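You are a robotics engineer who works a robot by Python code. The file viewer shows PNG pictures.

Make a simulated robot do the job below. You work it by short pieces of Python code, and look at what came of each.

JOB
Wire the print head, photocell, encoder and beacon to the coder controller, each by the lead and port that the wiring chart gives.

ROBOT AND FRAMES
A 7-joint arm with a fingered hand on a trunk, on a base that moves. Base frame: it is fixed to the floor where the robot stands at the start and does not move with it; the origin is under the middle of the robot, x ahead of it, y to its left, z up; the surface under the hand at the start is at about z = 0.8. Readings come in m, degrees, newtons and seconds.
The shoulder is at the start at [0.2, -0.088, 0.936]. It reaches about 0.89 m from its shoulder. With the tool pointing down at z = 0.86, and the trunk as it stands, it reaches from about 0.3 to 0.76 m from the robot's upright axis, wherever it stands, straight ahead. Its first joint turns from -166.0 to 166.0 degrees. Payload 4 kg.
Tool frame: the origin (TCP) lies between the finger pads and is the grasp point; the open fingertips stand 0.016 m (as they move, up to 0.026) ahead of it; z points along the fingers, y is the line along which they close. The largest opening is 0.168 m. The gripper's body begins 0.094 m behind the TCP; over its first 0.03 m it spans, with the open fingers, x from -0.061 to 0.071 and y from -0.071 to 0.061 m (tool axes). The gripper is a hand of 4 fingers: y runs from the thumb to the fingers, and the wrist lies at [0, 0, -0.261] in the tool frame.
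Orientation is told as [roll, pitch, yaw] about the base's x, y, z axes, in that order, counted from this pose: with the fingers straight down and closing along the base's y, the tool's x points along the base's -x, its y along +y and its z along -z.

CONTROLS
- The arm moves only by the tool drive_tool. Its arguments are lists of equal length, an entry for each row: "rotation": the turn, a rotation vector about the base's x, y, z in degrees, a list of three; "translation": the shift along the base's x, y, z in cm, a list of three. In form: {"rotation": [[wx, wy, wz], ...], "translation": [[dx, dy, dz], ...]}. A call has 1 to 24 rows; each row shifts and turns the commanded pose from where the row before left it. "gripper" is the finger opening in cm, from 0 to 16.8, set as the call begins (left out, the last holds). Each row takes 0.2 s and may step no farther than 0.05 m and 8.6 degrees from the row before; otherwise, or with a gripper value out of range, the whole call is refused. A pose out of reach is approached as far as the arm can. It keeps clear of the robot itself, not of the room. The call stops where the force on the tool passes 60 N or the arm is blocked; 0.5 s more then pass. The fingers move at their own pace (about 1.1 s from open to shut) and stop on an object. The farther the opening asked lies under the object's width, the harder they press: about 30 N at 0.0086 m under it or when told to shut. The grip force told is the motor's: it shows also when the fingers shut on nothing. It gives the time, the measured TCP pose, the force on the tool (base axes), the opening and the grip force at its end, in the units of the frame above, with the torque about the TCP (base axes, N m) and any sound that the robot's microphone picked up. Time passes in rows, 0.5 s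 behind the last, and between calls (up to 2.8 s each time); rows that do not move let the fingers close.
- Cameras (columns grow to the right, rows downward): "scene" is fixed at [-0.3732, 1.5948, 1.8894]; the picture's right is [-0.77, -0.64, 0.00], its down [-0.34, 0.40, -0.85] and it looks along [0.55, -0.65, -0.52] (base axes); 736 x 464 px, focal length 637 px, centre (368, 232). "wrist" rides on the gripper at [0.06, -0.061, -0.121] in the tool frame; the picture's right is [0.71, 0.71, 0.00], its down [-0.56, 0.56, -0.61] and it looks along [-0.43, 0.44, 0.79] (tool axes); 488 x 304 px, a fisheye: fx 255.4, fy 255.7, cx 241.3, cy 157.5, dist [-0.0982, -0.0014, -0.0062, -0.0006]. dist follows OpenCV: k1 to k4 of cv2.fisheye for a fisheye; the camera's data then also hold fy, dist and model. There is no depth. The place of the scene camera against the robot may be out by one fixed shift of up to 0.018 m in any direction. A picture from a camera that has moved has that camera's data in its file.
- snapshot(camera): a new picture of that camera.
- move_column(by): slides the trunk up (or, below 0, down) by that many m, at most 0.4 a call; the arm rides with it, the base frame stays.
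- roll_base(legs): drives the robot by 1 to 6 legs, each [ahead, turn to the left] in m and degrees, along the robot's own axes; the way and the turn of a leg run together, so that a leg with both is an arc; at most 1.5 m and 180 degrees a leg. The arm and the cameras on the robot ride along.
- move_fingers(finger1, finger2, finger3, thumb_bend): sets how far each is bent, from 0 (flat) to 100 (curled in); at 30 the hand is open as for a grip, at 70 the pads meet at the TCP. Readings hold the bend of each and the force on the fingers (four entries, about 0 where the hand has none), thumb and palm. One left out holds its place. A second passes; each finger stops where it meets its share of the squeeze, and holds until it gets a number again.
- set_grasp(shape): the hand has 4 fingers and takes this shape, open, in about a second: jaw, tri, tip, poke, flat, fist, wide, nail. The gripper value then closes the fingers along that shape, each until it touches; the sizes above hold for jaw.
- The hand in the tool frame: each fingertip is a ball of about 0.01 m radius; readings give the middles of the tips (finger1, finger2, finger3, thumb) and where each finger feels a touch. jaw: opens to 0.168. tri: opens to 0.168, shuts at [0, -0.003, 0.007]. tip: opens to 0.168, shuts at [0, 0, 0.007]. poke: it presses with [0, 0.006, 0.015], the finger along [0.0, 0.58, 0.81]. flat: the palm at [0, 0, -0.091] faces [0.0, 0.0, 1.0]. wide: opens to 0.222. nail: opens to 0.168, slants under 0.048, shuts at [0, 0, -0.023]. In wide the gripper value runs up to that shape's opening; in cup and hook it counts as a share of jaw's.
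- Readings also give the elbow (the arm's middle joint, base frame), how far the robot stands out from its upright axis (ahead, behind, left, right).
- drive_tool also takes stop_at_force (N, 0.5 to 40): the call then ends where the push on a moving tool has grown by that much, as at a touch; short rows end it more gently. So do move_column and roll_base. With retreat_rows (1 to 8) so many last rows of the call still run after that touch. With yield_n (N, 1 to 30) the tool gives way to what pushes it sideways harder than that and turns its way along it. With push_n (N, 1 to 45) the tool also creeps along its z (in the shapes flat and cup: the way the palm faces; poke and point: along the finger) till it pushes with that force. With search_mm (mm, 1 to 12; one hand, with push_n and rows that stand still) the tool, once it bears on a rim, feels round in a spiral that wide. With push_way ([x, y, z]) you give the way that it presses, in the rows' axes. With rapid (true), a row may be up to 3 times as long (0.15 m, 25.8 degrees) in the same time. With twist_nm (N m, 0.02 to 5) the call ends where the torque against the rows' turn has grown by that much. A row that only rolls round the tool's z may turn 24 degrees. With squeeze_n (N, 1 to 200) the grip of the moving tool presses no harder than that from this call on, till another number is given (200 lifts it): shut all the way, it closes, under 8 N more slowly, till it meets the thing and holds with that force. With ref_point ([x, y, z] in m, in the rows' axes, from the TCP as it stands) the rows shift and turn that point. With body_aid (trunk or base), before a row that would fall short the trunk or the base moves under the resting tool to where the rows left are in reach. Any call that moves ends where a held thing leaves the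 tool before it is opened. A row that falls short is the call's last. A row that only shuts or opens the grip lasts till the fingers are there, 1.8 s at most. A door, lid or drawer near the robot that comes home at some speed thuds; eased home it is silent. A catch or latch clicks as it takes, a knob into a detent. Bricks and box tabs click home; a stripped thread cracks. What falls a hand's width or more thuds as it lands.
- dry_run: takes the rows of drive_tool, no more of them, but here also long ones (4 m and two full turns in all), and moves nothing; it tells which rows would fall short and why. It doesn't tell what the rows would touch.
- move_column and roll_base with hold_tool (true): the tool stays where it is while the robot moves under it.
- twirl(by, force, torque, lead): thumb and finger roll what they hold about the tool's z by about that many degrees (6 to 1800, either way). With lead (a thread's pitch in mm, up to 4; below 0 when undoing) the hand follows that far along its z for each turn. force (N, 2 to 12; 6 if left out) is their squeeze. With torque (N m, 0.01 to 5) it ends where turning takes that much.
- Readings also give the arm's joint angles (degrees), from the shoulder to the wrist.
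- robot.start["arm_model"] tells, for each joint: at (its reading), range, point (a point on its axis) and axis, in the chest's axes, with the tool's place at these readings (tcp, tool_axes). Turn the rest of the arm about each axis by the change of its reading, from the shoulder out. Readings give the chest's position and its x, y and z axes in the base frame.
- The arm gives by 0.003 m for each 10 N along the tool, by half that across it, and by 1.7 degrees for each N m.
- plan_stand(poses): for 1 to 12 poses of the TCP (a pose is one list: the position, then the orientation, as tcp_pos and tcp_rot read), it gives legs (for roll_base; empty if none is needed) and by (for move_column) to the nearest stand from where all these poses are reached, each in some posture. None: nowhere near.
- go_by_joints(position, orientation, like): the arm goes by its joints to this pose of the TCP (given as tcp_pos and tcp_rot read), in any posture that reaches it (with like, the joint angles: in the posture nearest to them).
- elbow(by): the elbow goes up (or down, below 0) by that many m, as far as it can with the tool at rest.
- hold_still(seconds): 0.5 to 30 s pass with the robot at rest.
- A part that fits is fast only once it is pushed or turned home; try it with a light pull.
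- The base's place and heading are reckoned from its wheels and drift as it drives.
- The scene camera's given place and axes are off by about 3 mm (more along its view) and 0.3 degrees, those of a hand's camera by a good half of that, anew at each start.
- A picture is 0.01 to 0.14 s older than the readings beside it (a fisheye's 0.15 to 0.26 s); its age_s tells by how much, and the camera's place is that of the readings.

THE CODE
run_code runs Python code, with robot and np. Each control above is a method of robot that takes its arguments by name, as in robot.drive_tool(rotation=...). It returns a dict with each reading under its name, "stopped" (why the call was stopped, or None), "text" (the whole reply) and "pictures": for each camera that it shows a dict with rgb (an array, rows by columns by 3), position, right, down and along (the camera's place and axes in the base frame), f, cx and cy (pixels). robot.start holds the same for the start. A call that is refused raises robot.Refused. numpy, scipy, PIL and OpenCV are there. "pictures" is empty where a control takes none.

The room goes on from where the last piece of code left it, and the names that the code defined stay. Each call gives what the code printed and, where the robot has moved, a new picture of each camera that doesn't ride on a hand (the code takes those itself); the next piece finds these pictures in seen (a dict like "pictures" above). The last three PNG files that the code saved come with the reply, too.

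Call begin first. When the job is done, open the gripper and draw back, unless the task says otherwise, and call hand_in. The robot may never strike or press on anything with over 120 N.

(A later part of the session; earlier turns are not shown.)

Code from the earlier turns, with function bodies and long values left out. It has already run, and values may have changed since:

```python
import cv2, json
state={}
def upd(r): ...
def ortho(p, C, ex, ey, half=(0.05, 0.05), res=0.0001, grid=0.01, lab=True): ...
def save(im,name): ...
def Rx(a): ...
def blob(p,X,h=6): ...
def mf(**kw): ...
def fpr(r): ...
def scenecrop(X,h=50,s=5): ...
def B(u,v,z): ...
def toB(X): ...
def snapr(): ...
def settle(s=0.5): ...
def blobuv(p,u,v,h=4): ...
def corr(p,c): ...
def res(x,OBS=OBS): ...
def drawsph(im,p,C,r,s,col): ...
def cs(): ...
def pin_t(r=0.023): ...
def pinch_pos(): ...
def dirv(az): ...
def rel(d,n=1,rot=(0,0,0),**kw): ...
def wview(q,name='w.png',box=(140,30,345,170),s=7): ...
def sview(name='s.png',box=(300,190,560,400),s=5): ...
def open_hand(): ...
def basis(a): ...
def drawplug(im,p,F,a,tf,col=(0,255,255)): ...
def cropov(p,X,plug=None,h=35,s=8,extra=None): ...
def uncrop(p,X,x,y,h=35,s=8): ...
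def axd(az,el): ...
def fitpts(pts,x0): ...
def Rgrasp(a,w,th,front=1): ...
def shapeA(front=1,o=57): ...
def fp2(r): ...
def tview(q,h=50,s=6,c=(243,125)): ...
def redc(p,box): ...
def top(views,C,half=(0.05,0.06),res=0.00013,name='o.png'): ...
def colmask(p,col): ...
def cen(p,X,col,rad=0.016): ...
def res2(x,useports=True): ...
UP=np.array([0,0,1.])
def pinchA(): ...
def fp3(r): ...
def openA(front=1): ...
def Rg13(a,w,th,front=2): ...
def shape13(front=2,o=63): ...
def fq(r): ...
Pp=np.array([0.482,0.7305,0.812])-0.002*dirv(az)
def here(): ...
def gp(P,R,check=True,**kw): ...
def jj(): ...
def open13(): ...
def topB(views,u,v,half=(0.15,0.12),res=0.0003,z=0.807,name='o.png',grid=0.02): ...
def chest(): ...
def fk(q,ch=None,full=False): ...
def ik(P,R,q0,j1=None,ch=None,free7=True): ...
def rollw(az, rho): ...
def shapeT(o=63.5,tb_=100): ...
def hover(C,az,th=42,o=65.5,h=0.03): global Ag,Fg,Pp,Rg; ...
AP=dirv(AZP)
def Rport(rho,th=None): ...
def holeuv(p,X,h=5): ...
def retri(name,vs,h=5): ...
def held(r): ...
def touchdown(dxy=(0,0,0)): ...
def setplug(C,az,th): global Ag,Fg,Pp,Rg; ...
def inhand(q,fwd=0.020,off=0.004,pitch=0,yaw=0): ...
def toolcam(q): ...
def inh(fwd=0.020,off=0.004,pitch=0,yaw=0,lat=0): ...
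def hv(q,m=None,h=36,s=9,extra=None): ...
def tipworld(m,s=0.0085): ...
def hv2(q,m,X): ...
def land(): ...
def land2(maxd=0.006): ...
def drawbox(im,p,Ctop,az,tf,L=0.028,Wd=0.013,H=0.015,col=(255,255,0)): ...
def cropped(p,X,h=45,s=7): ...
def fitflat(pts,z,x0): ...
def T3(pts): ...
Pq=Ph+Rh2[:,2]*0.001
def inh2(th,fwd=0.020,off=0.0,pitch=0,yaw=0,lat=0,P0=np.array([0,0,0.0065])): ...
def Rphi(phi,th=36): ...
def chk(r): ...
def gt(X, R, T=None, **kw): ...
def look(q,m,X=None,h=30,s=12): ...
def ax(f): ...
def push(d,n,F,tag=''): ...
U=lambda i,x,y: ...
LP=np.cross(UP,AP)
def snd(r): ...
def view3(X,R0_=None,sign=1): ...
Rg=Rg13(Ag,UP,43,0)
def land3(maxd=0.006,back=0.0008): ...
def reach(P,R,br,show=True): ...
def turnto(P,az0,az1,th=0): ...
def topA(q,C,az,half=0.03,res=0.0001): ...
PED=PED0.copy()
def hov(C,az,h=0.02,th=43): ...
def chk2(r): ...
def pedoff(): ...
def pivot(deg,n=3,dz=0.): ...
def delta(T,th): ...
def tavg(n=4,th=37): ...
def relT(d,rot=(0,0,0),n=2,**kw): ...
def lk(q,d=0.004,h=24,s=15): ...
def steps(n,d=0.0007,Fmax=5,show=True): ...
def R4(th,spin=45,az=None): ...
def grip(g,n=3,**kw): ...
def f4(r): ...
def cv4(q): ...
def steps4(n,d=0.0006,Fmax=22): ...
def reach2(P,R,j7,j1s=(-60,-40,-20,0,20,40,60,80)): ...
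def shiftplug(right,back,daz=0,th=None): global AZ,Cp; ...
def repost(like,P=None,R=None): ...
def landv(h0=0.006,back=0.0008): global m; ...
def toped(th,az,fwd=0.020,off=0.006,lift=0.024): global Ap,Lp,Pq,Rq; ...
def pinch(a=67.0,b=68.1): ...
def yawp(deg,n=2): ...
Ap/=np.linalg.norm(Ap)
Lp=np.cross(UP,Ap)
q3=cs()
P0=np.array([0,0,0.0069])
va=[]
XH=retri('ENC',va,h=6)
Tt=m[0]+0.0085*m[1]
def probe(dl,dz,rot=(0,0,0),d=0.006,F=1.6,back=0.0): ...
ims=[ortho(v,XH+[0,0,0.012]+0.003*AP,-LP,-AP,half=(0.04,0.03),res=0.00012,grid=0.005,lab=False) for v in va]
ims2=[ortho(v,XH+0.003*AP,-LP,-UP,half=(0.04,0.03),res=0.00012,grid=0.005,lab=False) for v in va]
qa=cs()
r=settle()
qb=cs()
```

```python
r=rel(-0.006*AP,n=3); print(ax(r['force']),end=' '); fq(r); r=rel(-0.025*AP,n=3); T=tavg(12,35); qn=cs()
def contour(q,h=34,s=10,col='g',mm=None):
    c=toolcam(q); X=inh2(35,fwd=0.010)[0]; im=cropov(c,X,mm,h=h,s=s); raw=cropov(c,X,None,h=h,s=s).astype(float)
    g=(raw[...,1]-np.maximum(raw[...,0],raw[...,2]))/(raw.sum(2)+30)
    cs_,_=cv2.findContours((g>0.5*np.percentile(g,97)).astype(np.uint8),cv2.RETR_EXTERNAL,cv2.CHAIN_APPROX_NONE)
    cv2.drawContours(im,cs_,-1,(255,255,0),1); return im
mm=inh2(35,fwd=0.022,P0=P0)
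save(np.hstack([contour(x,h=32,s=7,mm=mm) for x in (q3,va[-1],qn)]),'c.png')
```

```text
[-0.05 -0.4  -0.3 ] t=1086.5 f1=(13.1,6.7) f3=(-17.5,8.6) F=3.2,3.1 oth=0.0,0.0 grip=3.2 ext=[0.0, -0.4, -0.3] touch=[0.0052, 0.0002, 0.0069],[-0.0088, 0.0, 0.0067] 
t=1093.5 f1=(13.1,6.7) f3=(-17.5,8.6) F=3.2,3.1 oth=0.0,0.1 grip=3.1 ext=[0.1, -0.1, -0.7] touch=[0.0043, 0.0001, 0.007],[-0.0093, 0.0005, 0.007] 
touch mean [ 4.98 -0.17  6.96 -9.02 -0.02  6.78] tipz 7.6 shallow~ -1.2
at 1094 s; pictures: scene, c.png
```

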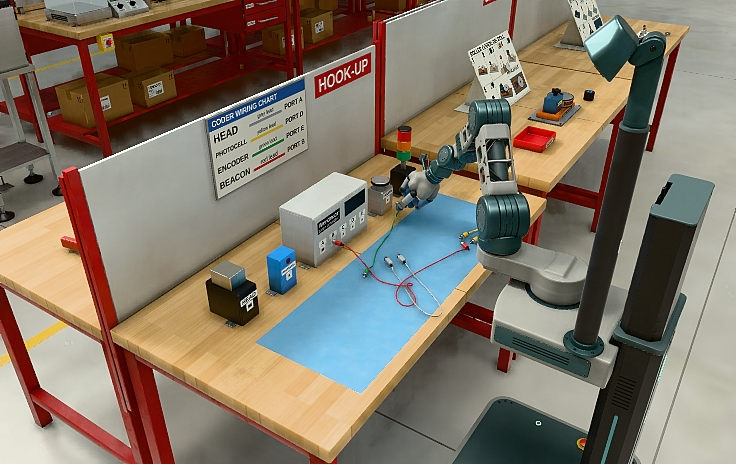

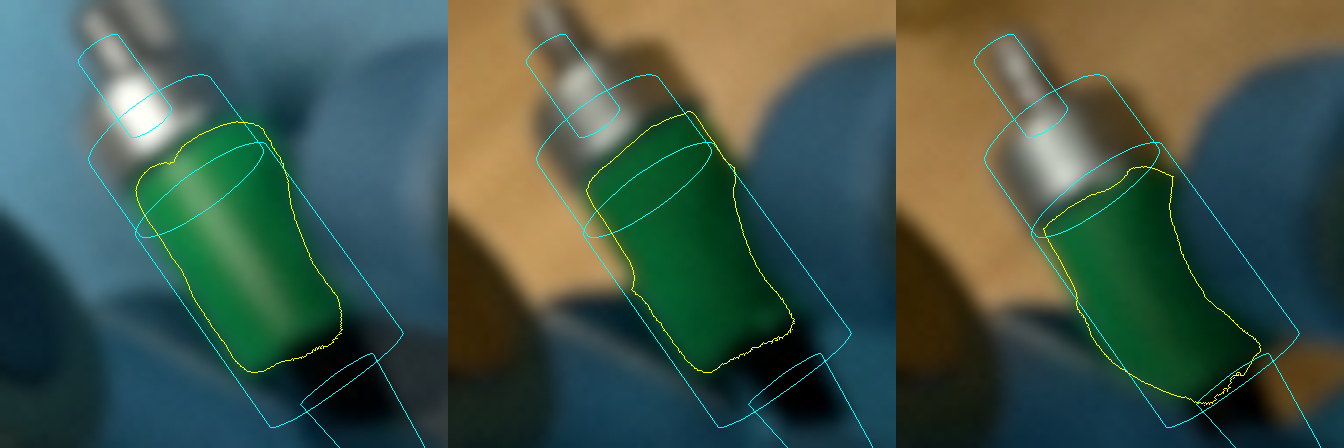

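```python
def back2ped(az,th,fwd,lat=0.0,via=()):
    global Rq,Pq,Ap,Lp
    for P,a,t in via: chk2(gp(P,Rg13(dirv(a),UP,t,0),rstep=7))
    Ap=dirv(az); Lp=np.cross(UP,Ap); Rq=Rg13(Ap,UP,th,0)
    Pq=PED+Ap*(0.016-fwd)+lat*Lp; Pq[2]=0.8232
    chk2(gp(Pq+[0,0,0.012],Rq,step=0.02,rstep=7))
    r=rel([0,0,-0.007],n=3); r=rel([0,0,-0.0055],n=8,stop_at_force=1.6); fq(r); print('ped',pedoff())
chk2(rel(-0.02*AP+0.03*UP,n=3))
back2ped(150,35,0.020,lat=-0.002,via=[(B(0.66,0.10,0.885),30,25),(B(0.63,0.20,0.885),85,15),(B(0.62,0.27,0.87),135,20)]); q1=cs()
m=inh2(35,fwd=0.020,P0=P0)
save(np.hstack([hv(q1,m,h=40,s=9),cv2.resize(topA(q1,PED,150,0.04),(720,720))]),'c.png')
```

```text
t=1094.6 f1=(13.1,6.7) f3=(-17.5,8.6) F=3.2,3.2 oth=0.1,0.0 grip=3.3 ext=[-0.6, 0.7, -0.5] touch=[0.0044, 0.0004, 0.0066],[-0.0086, 0.0009, 0.0068] 
t=1095.8 f1=(13.1,6.7) f3=(-17.5,8.6) F=3.3,3.2 oth=0.0,0.0 grip=2.5 ext=[-0.4, 0.4, 0.1] touch=[0.0049, 0.0001, 0.0074],[-0.0084, 0.0003, 0.0068] 
t=1097.8 f1=(13.1,6.7) f3=(-17.5,8.6) F=3.1,3.2 oth=0.1,0.0 grip=3.6 ext=[-0.3, -0.1, 0.5] touch=[0.0046, 0.0004, 0.0068],[-0.0086, 0.0005, 0.007] 
t=1099.8 f1=(13.1,6.7) f3=(-17.5,8.6) F=3.2,3.3 oth=0.1,0.1 grip=3.4 ext=[-1.0, -0.2, -0.3] touch=[0.0048, -0.0001, 0.0077],[-0.0086, 0.0009, 0.0069] 
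t=1101.0 f1=(13.1,6.7) f3=(-16.3,8.8) F=3.1,3.1 oth=0.1,0.0 grip=2.9 ext=[-0.5, 0.1, -0.4] touch=[0.0049, 0.0003, 0.0069],[-0.0091, -0.0004, 0.0074] 
t=1104.5 f1=(11.1,6.4) f3=(-16.3,8.8) F=3.3,3.2 oth=0.1,0.0 grip=3.4 ext=[1.1, -1.2, 0.4] touch=[0.0049, 0.0001, 0.007],[-0.0087, 0.0007, 0.007] stopped in row 8: the force on the tool changed by as much as was asked; the commanded pose now lies on the row's line, as far along as the tool got
ped [-4.3  0.5  0.1]
at 1104 s; pictures: scene, c.png
```

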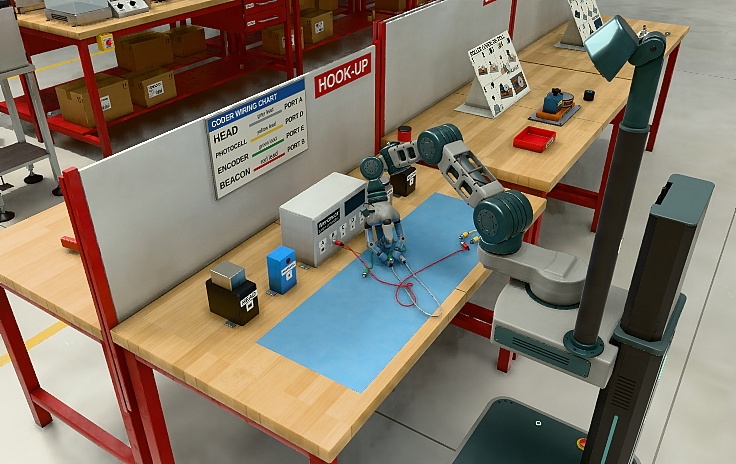

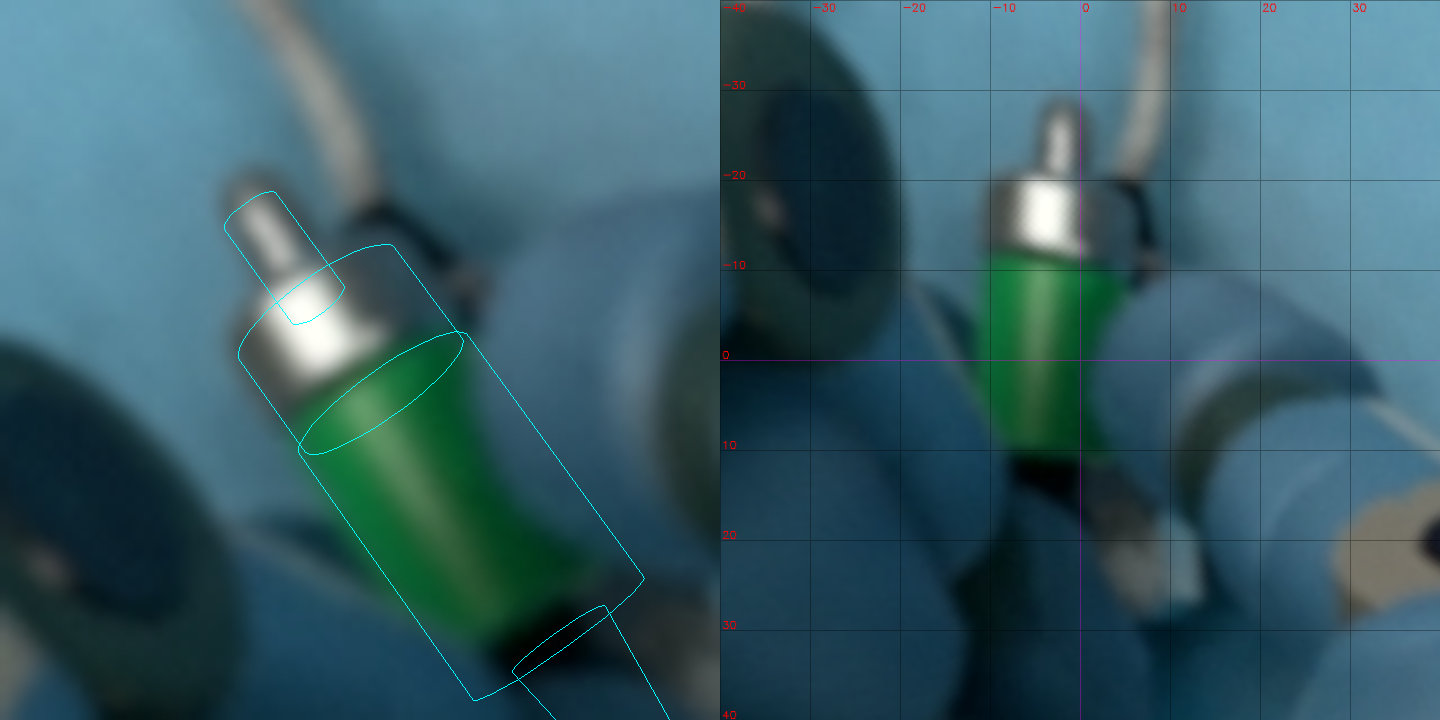

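```python
rel([0,0,0.0015]); rel(-0.003*Lp,n=2); r=rel([0,0,-0.0022],n=4,stop_at_force=1.8); fq(r); print(pedoff())
r=mf(finger1=66,finger3=66); fq(r); q1=cs(); r=rel(0.001*Lp); r=settle(); q2=cs(); print(pedoff())
save(np.hstack([hv(q1,m,h=40,s=6),hv(q2,m,h=40,s=6),cv2.resize(topA(q2,PED+[0,0,0.007],150,0.04),(480,480))]),'c.png')
```

```text
t=1107.2 f1=(12.5,6.7) f3=(-16.3,8.8) F=3.5,3.3 oth=0.1,0.1 grip=3.3 ext=[0.1, 0.1, 1.1] touch=[0.0051, 0.0, 0.007],[-0.009, 0.0, 0.0066] stopped in row 4: the force on the tool changed by as much as was asked; the commanded pose now lies on the row's line, as far along as the tool got
[-4.1 -4.   0.8]
t=1108.2 f1=(17.7,7.0) f3=(-19.3,6.9) F=0.2,0.0 oth=0.0,0.0 grip=0.0 ext=[-1.1, -0.2, 0.3] touch=None,None 
[-4.1 -3.9 -0.5]
at 1110 s; pictures: scene, c.png
```

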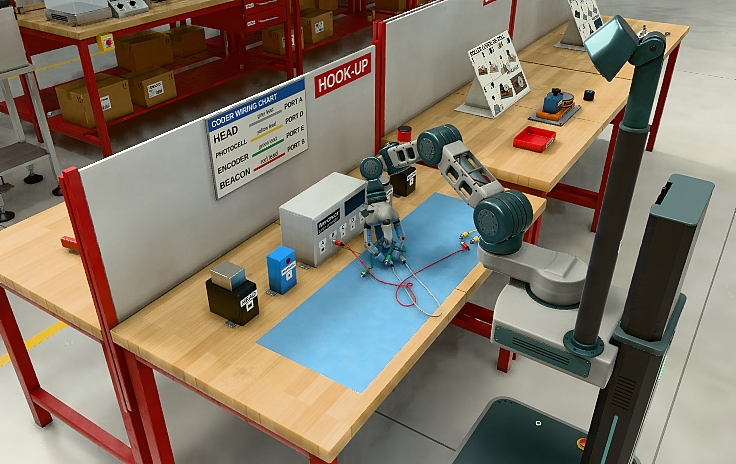

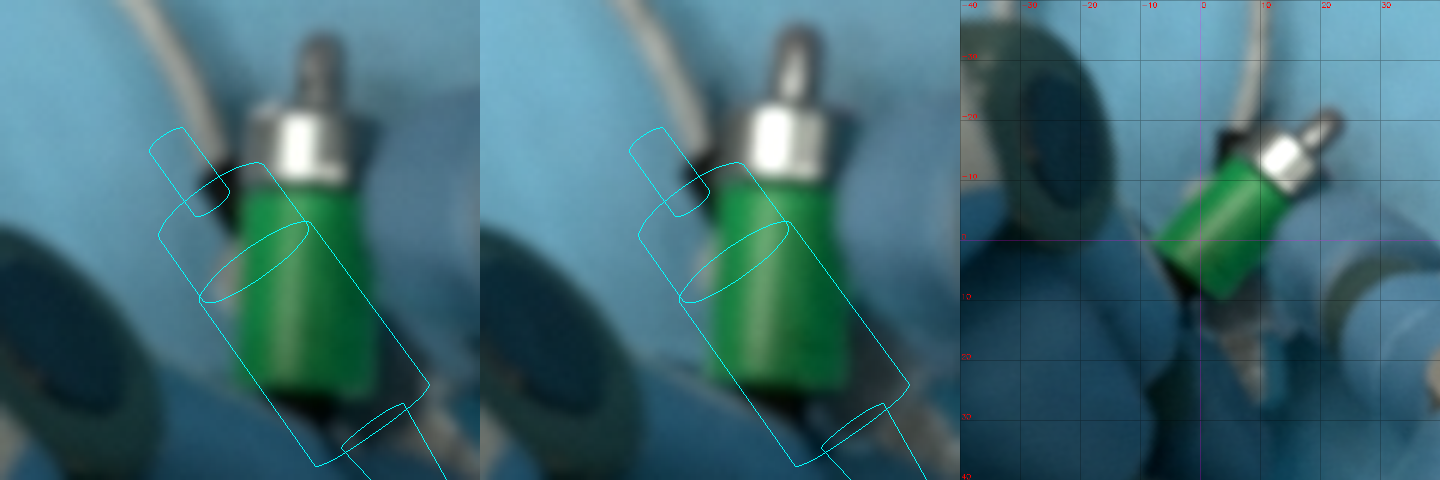

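```python
r=mf(finger1=65.5,finger3=65.5)
r=upd(robot.drive_tool(rotation=[[0,0,-5]]*4,translation=[list(Ap*0.07)]*4,ref_point=list(state['R']@np.array([0,0,0.0068])))); fq(r); q1=cs(); print(pedoff())
save(np.hstack([hv(q1,m,h=40,s=9),cv2.resize(topA(q1,PED+[0,0,0.007],150,0.04),(720,720))]),'c.png')
```

```text
t=1112.0 f1=(20.3,7.0) f3=(-19.8,6.9) F=0.0,0.0 oth=0.0,0.1 grip=0.0 ext=[0.7, -0.1, -0.4] touch=None,None 
[-1.8 -2.1  0.4]
at 1112 s; pictures: scene, c.png
```

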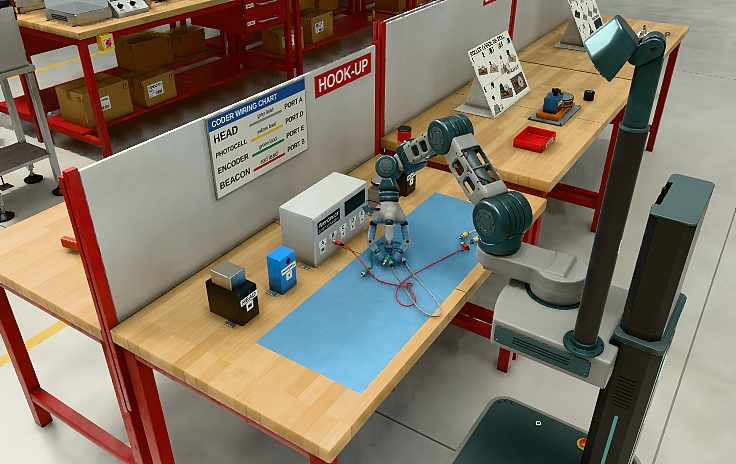

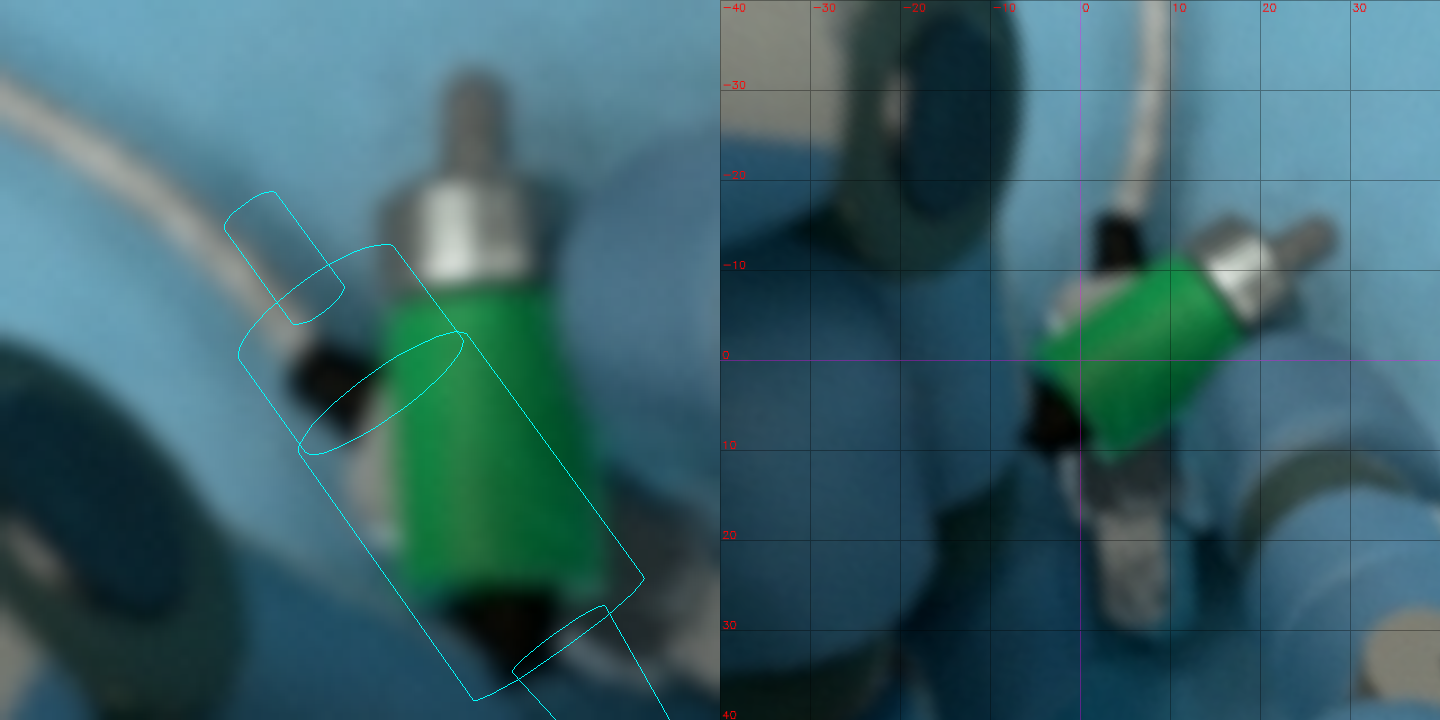

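```python
r=pivot(-28,6); fq(r); q1=cs(); print(pedoff())
save(np.hstack([hv(q1,inh2(7),h=45,s=8),cv2.resize(topA(q1,PED+[0,0,0.007],150,0.04),(720,720))]),'c.png')
```

```text
t=1114.1 f1=(20.3,7.0) f3=(-19.8,6.9) F=0.0,0.1 oth=0.0,0.0 grip=0.1 ext=[0.3, -0.4, -0.4] touch=None,None 
[-3.  -1.9  1.1]
at 1114 s; pictures: scene, c.png
```

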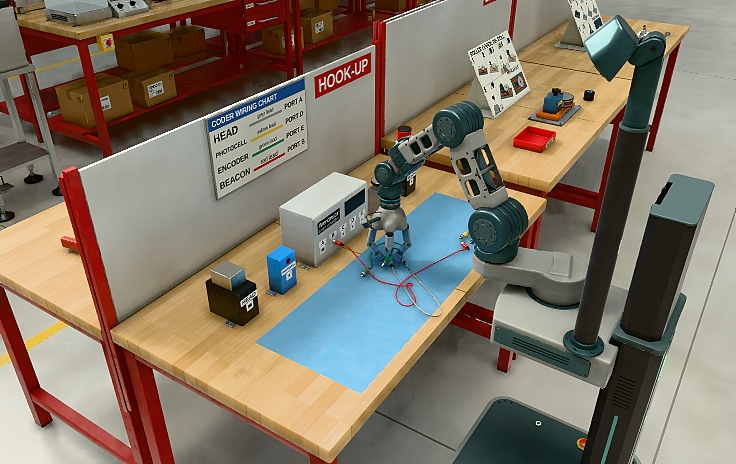

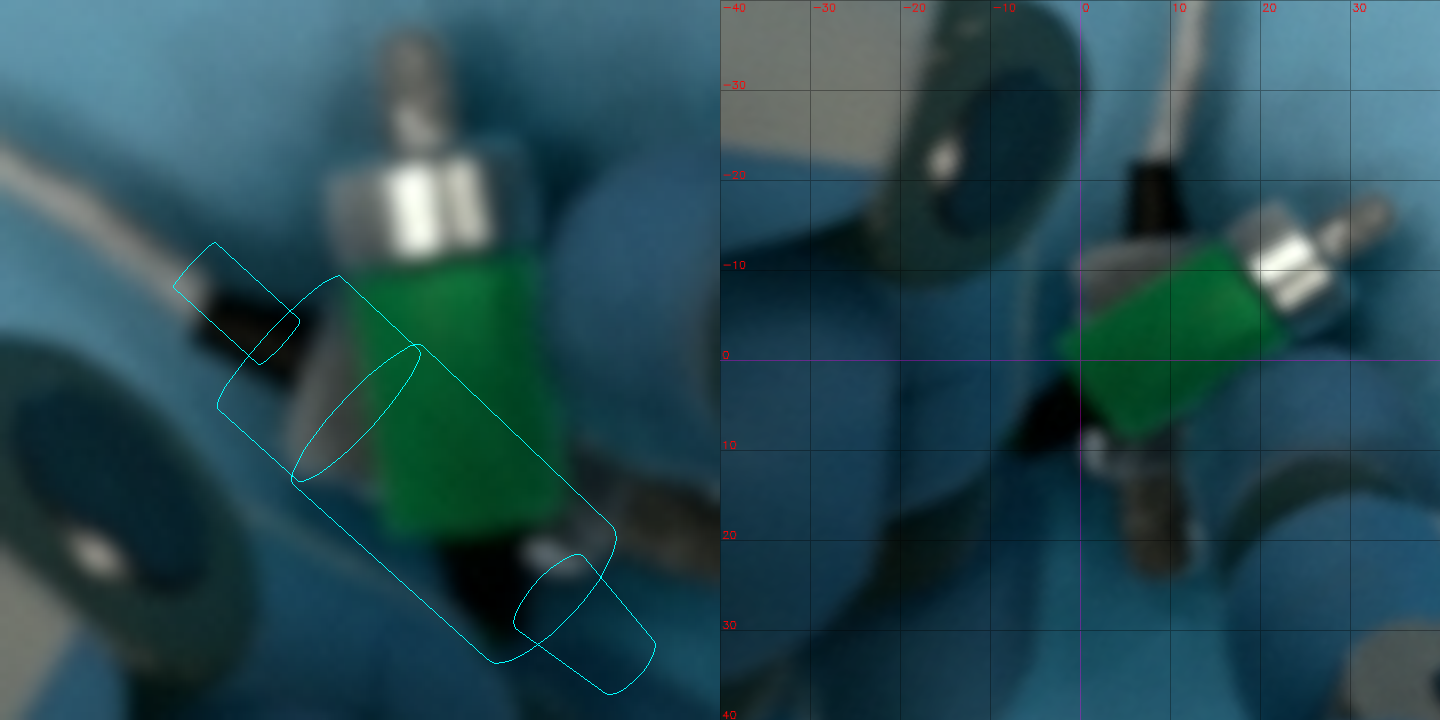

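```python
r=mf(finger1=66.3,finger3=66.3); fq(r)
r=mf(finger1=67.4,finger3=67.4); fq(r); q1=cs()
save(np.hstack([hv(q1,inh2(7),h=45,s=8),cv2.resize(topA(q1,PED+[0,0,0.007],150,0.04),(720,720))]),'c.png')
```

```text
t=1115.2 f1=(17.2,7.0) f3=(-18.0,7.3) F=0.1,0.1 oth=0.0,0.1 grip=0.1 ext=[-0.9, 0.7, 0.4] touch=None,None 
t=1116.1 f1=(15.6,7.0) f3=(-15.2,7.1) F=0.2,0.2 oth=0.1,0.0 grip=0.5 ext=[0.7, 0.4, 0.7] touch=None,None
at 1116 s; pictures: scene, c.png
```

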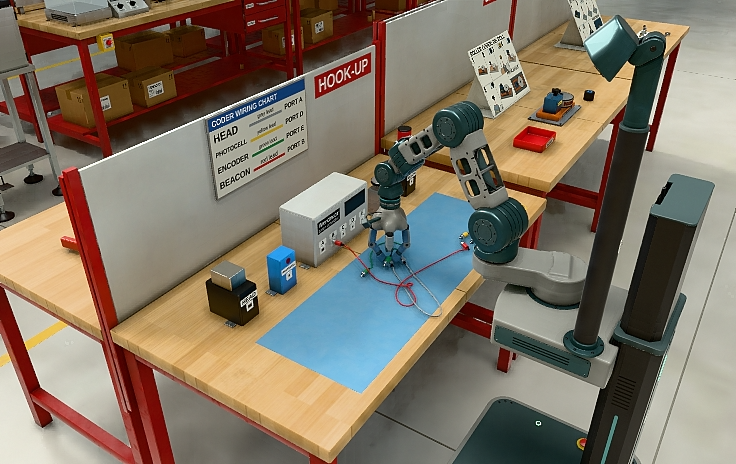

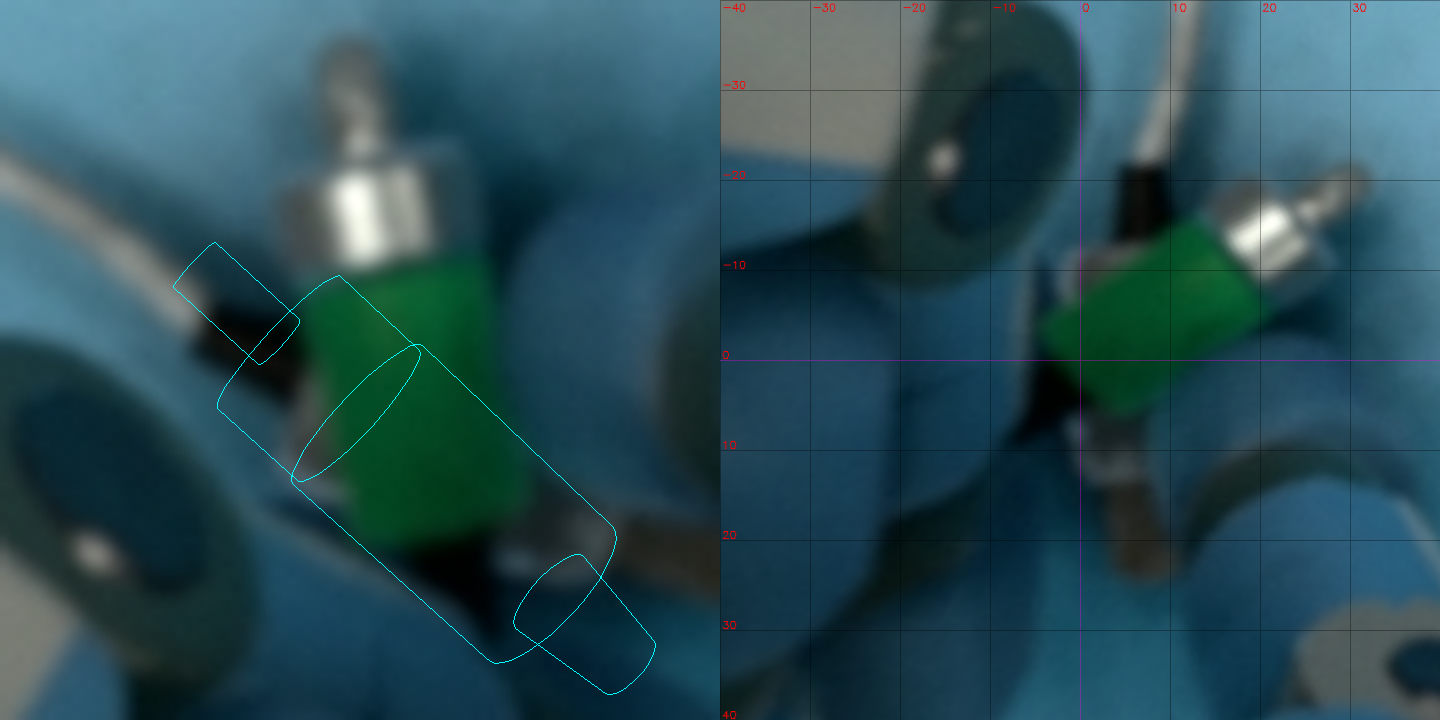

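```python
r=mf(finger3=64.8); fq(r)
r=upd(robot.drive_tool(rotation=[[0,0,-35/8]]*8,translation=[[0,0,0.012]]*8,ref_point=list(state['R']@np.array([0.0156,0,0.0068])),stop_at_force=2.5)); fq(r); q1=cs(); print(pedoff())
save(np.hstack([hv(q1,inh2(7),h=45,s=8),cv2.resize(topA(q1,PED+[0,0,0.007],150,0.04),(720,720))]),'c.png')
```

```text
t=1117.0 f1=(15.6,7.0) f3=(-22.2,6.1) F=0.1,0.0 oth=0.0,0.0 grip=0.1 ext=[0.7, -0.3, 0.2] touch=None,None 
t=1119.1 f1=(15.6,7.0) f3=(-22.2,6.1) F=0.1,0.0 oth=0.0,0.0 grip=0.0 ext=[-0.6, 1.0, -0.1] touch=None,None 
[ 5.2 -9.   0.8]
at 1119 s; pictures: scene, c.png
```

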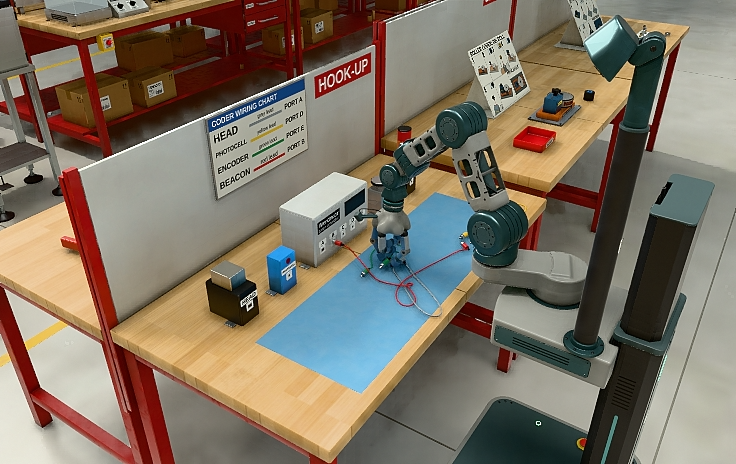

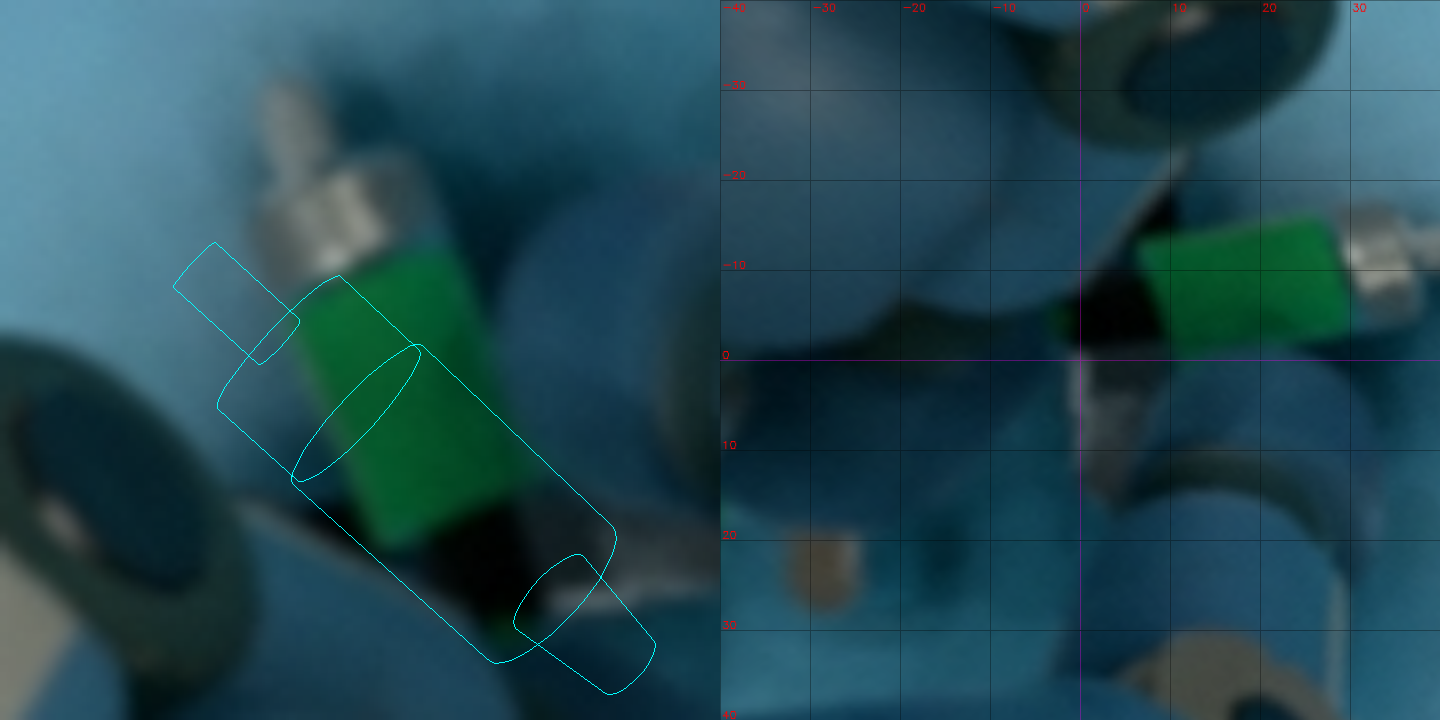

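```python
r=mf(finger1=63,finger3=63); rel([0,0,0.04],n=6)
Cg=PED-0.016*Lp+0.006*Ap; Cg[2]=0.816
vs=[]
for P,R in [(Cg+[0,0,0.045],Rg13(dirv(85),UP,15,0)),(Cg+[0,0,0.045]+0.01*dirv(175),Rg13(dirv(85),rollw(85,35),25,0)),(Cg+[0,0,0.045]-0.02*dirv(85),Rg13(dirv(70),rollw(70,-15),35,0))]:
    gp(P,R); settle(); vs.append(cs()); jj()
save(np.hstack([cropov(v,Cg,None,h=48,s=5) for v in vs]),'c.png')
ps=sview('s.png',(320,210,460,320),8)
```

```text
J [-18.5, 38.4, 19.1, 118.9, -20.4, 42.5, 95.5] elbow [0.3562, 0.3336, 1.303] pinchB [0.6151 0.3093 0.8585]
J [-28.1, 76.4, 16.4, 147.8, -40.5, 2.6, 52.2] elbow [0.3059, 0.3124, 1.3066] pinchB [0.6053 0.3096 0.8618]
J [-14.6, 55.1, 35.3, 108.6, -48.7, 48.0, 114.4] elbow [0.3913, 0.2533, 1.2651] pinchB [0.6127 0.2884 0.8596]
at 1128 s; pictures: scene, c.png, s.png
```

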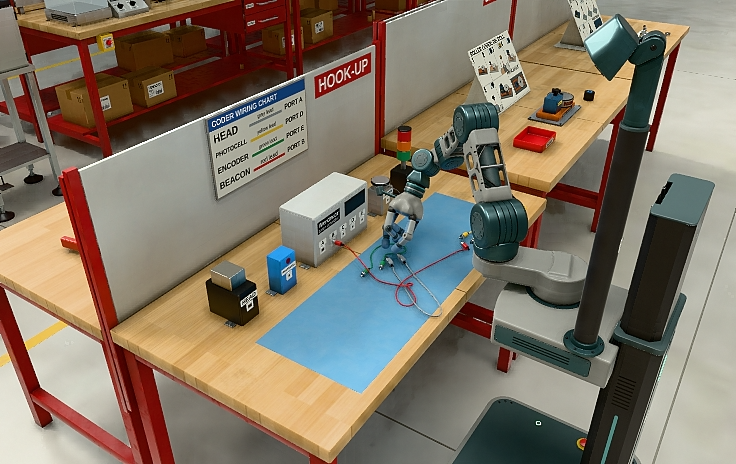

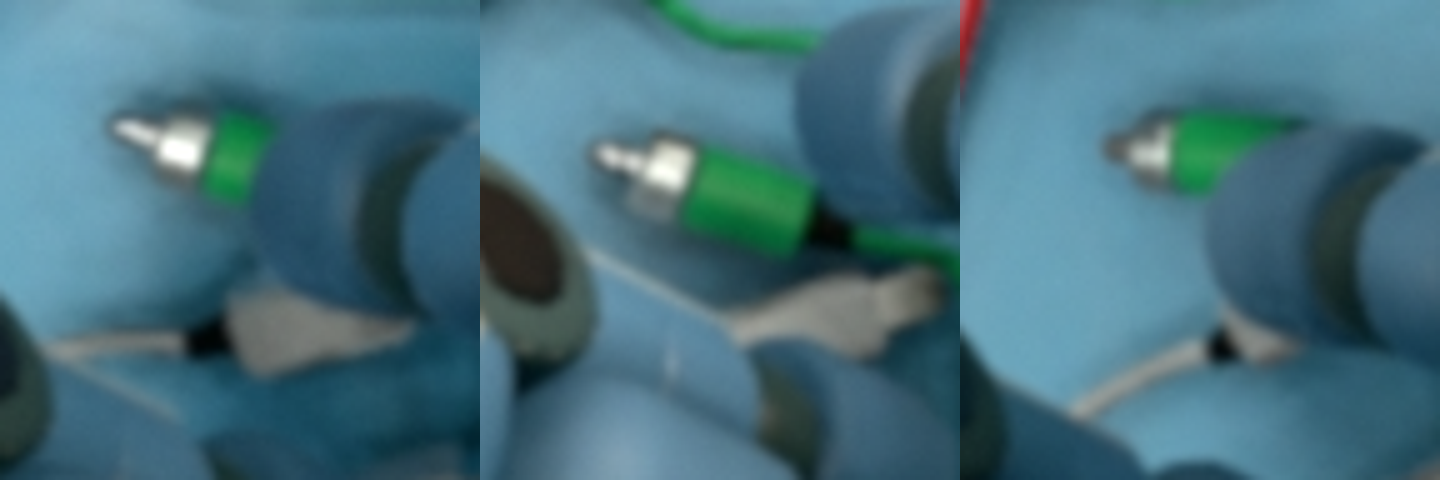

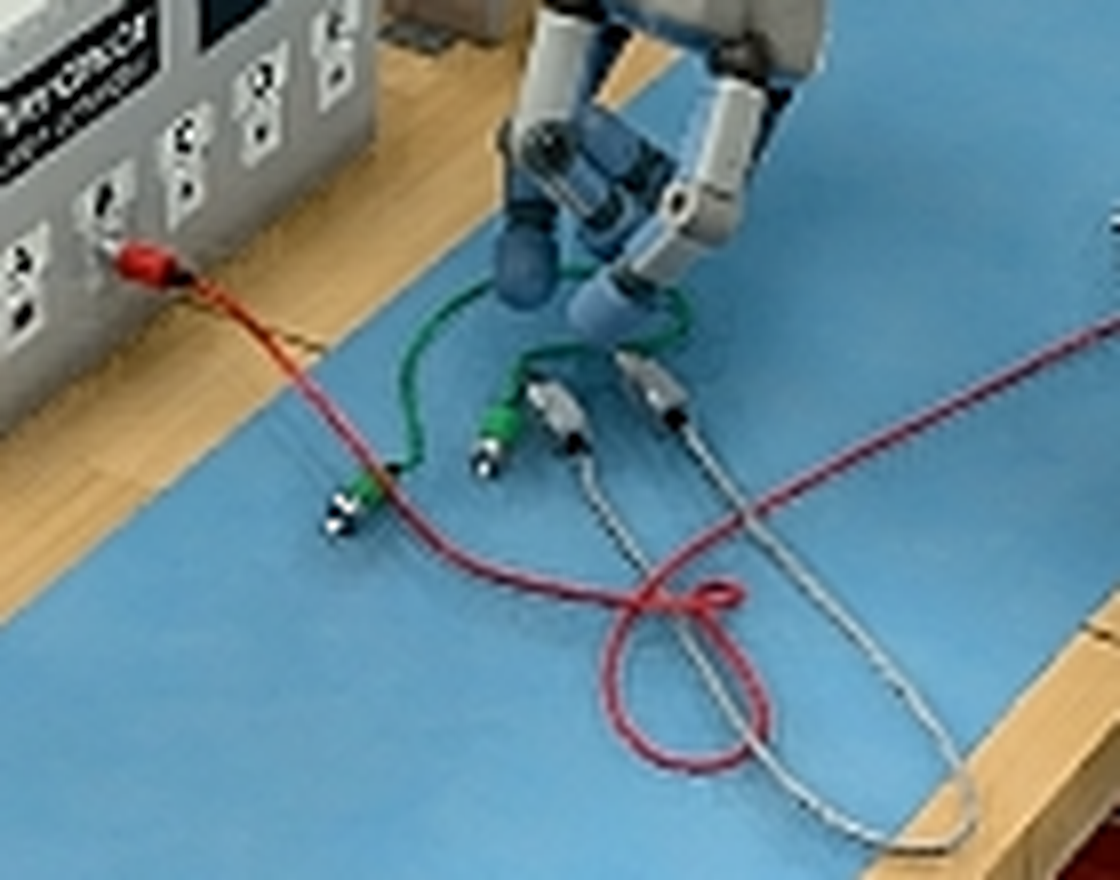

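```python
U=lambda i,x,y:uncrop(vs[i],Cg,x-480*i,y,h=48,s=5)
tip=T3([(113,126),(595,153),(1108,150)]); fr=T3([(210,157),(690,188),(1180,153)])
pts=[(vs[0],0.009,U(0,113,126)),(vs[1],0.009,U(1,595,153)),(vs[2],0.009,U(2,1108,150)),(vs[0],-0.0085,U(0,210,157)),(vs[1],-0.0085,U(1,690,188)),(vs[2],-0.0085,U(2,1180,153)),(vs[1],-0.0285,U(1,803,220)),(vs[1],-0.0375,U(1,852,238))]
x,res=fitpts(pts,np.r_[fr,125,0]); print(toB(x[:3]),x[3:],np.round(res,1))
gb_=T3([(230,338),None,(1237,345)])
topB([vs[1],vs[0]],0.615,0.305,half=(0.05,0.05),res=0.00014,grid=0.01)
```

```text
[0.6166 0.3352 0.8064] [0.9 1.6 2. ]
[0.6221 0.3198 0.8082] [0.7 2.4 2.8]
[0.6192 0.3274 0.8068] [114.5189  -7.5462] [ 0.3 -1.3 -1.3 -2.   0.4  1.9  0.9 -0.1 -0.5 -2.2  1.5  3.7 -0.1 -0.3  0.5 -0.2]
[0.5993 0.3001 0.8101] [0.3 0.3]
at 1128 s; pictures: o.png
```

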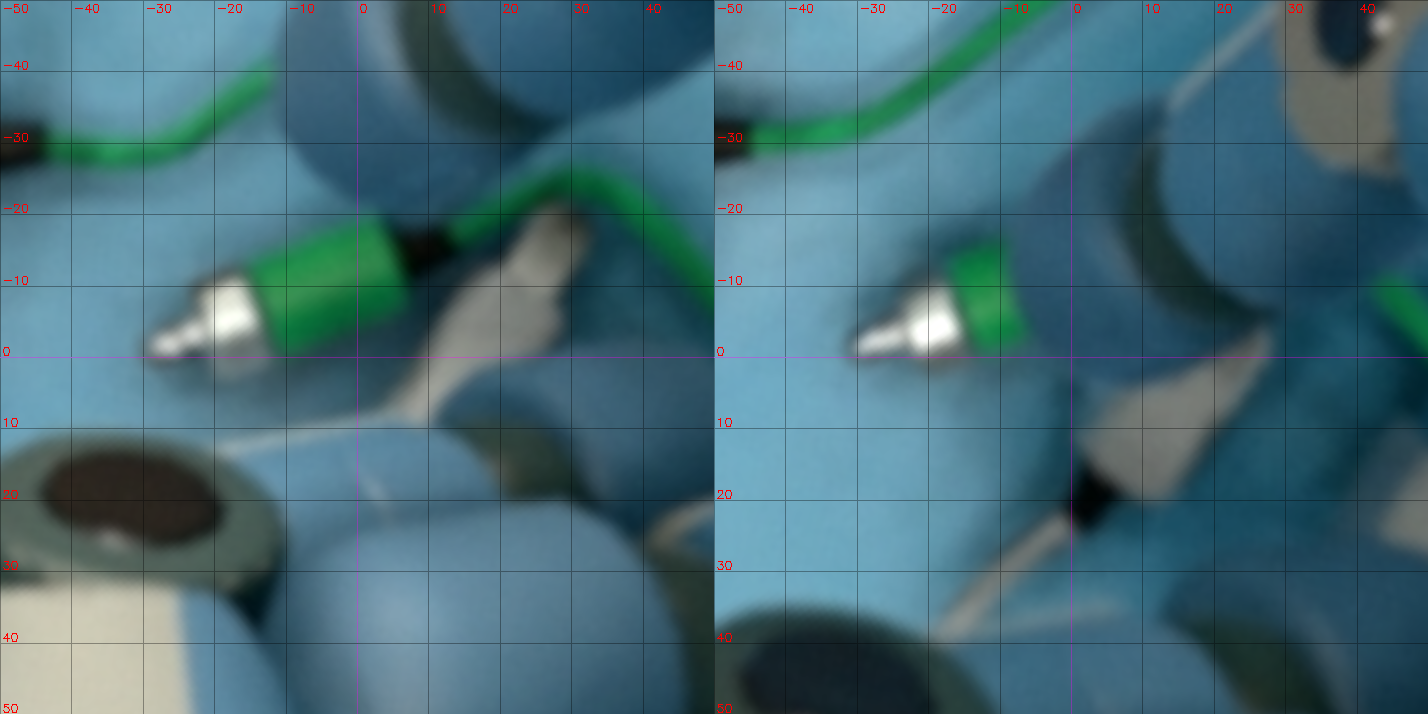

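```python
Fc=x[:3].copy(); azc=114.5
mf(finger1=65.3,finger3=65.3)
setplug(Fc-0.0065*dirv(azc)+0.002*dirv(azc),azc,2); Fg=Fc.copy(); Fg[2]=0.807
gp(Pp+[0,0,0.04],Rg); gp(Pp+[0,0,0.015],Rg,step=0.008); settle(); q=cs(); jj()
save(np.hstack([cropov(q,Fg-0.01*Ag,(Fg,Ag),h=45,s=8),cv2.resize(topA(q,Pp-[0,0,0.0035],azc,0.04),(720,720))]),'c.png')
```

```text
J [-35.3, 45.0, 27.8, 110.4, -2.0, 42.7, 63.4] elbow [0.3637, 0.3889, 1.2847] pinchB [0.6202 0.3214 0.8258]
at 1133 s; pictures: scene, c.png
```

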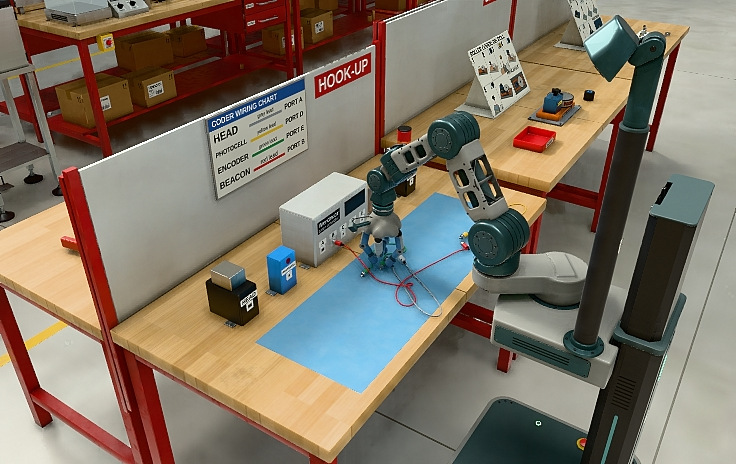

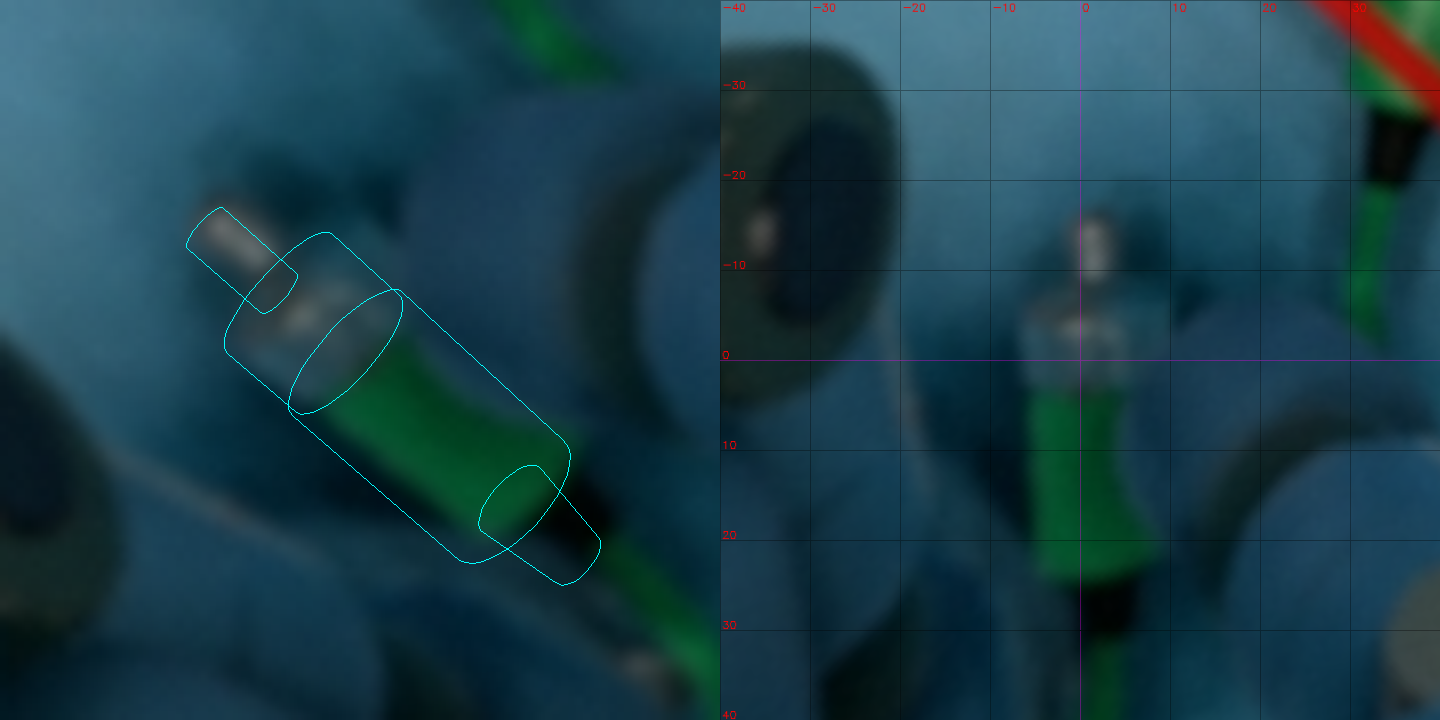

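```python
names="state upd goto gp gt rel relT here dry settle mf fq f4 fpr jj chk chk2 ax snd Rg13 rollw Rport R4 Rz dirv turnto reach reach2 repost shapeT open13 grip setplug hov shiftplug landv land3 pinch toped back2ped pedoff pivot yawp tavg steps steps4 probe push cs toolcam cropov uncrop U T3 hv inh2 lk cv4 topA topB ortho fitpts retri sview save".split()
p=sview('s.png'); q=cs(); save(cv2.resize(q['rgb'],None,fx=2.5,fy=2.5,interpolation=cv2.INTER_CUBIC),'w.png')
topB([q],0.62,0.28,half=(0.14,0.12),res=0.0003)
print(toB(here()),state['R'].round(3)); r=settle(); print(r['text'])
```

```text
[0.6202 0.3214 0.8258] [[ 0.908  0.419 -0.016]
 [ 0.419 -0.907  0.025]
 [-0.003 -0.03  -1.   ]]
t: 1133.8
tcp_pos: [0.5794, 0.3904, 0.8333]
tcp_rot: [-1.7, -0.2, -155.2]
force: [0.3, -0.7, 0.5]
mean force: [-0.21, -0.03, -0.09]
moment: [0.01, 0.05, 0.0]
gripper_width: 0.0255
grip_force: 0.1
shape: fingers
bend: [65.0, 100.0, 65.0, 99.0]
finger forces: [0.1, 0.1, 0.0, 0.0, 0.0, 0.0]
fingertips: [[0.021, -0.0009, 0.0066], [0.0003, -0.0191, -0.0554], [-0.0201, 0.0, 0.0063], [0.0006, 0.021, -0.0223]]
joint angles: [-35.3, 45.0, 27.8, 110.3, -2.0, 42.8, 63.4]
elbow: [0.3637, 0.3889, 1.2847]
trunk travel left (down, up): [-0.552, 0.038]
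robot x, y, heading: [0.0264, 0.2837, 6.6]
stands out: [0.63, 0.255, 0.267, 0.267]
chest position: [0.0299, 0.2847, 1.0681]
chest axes: [[0.9936, 0.1132, 0.0], [-0.1132, 0.9936, -0.0001], [0.0, 0.0001, 1.0]]
at 1134 s; pictures: scene, s.png, w.png, o.png
```

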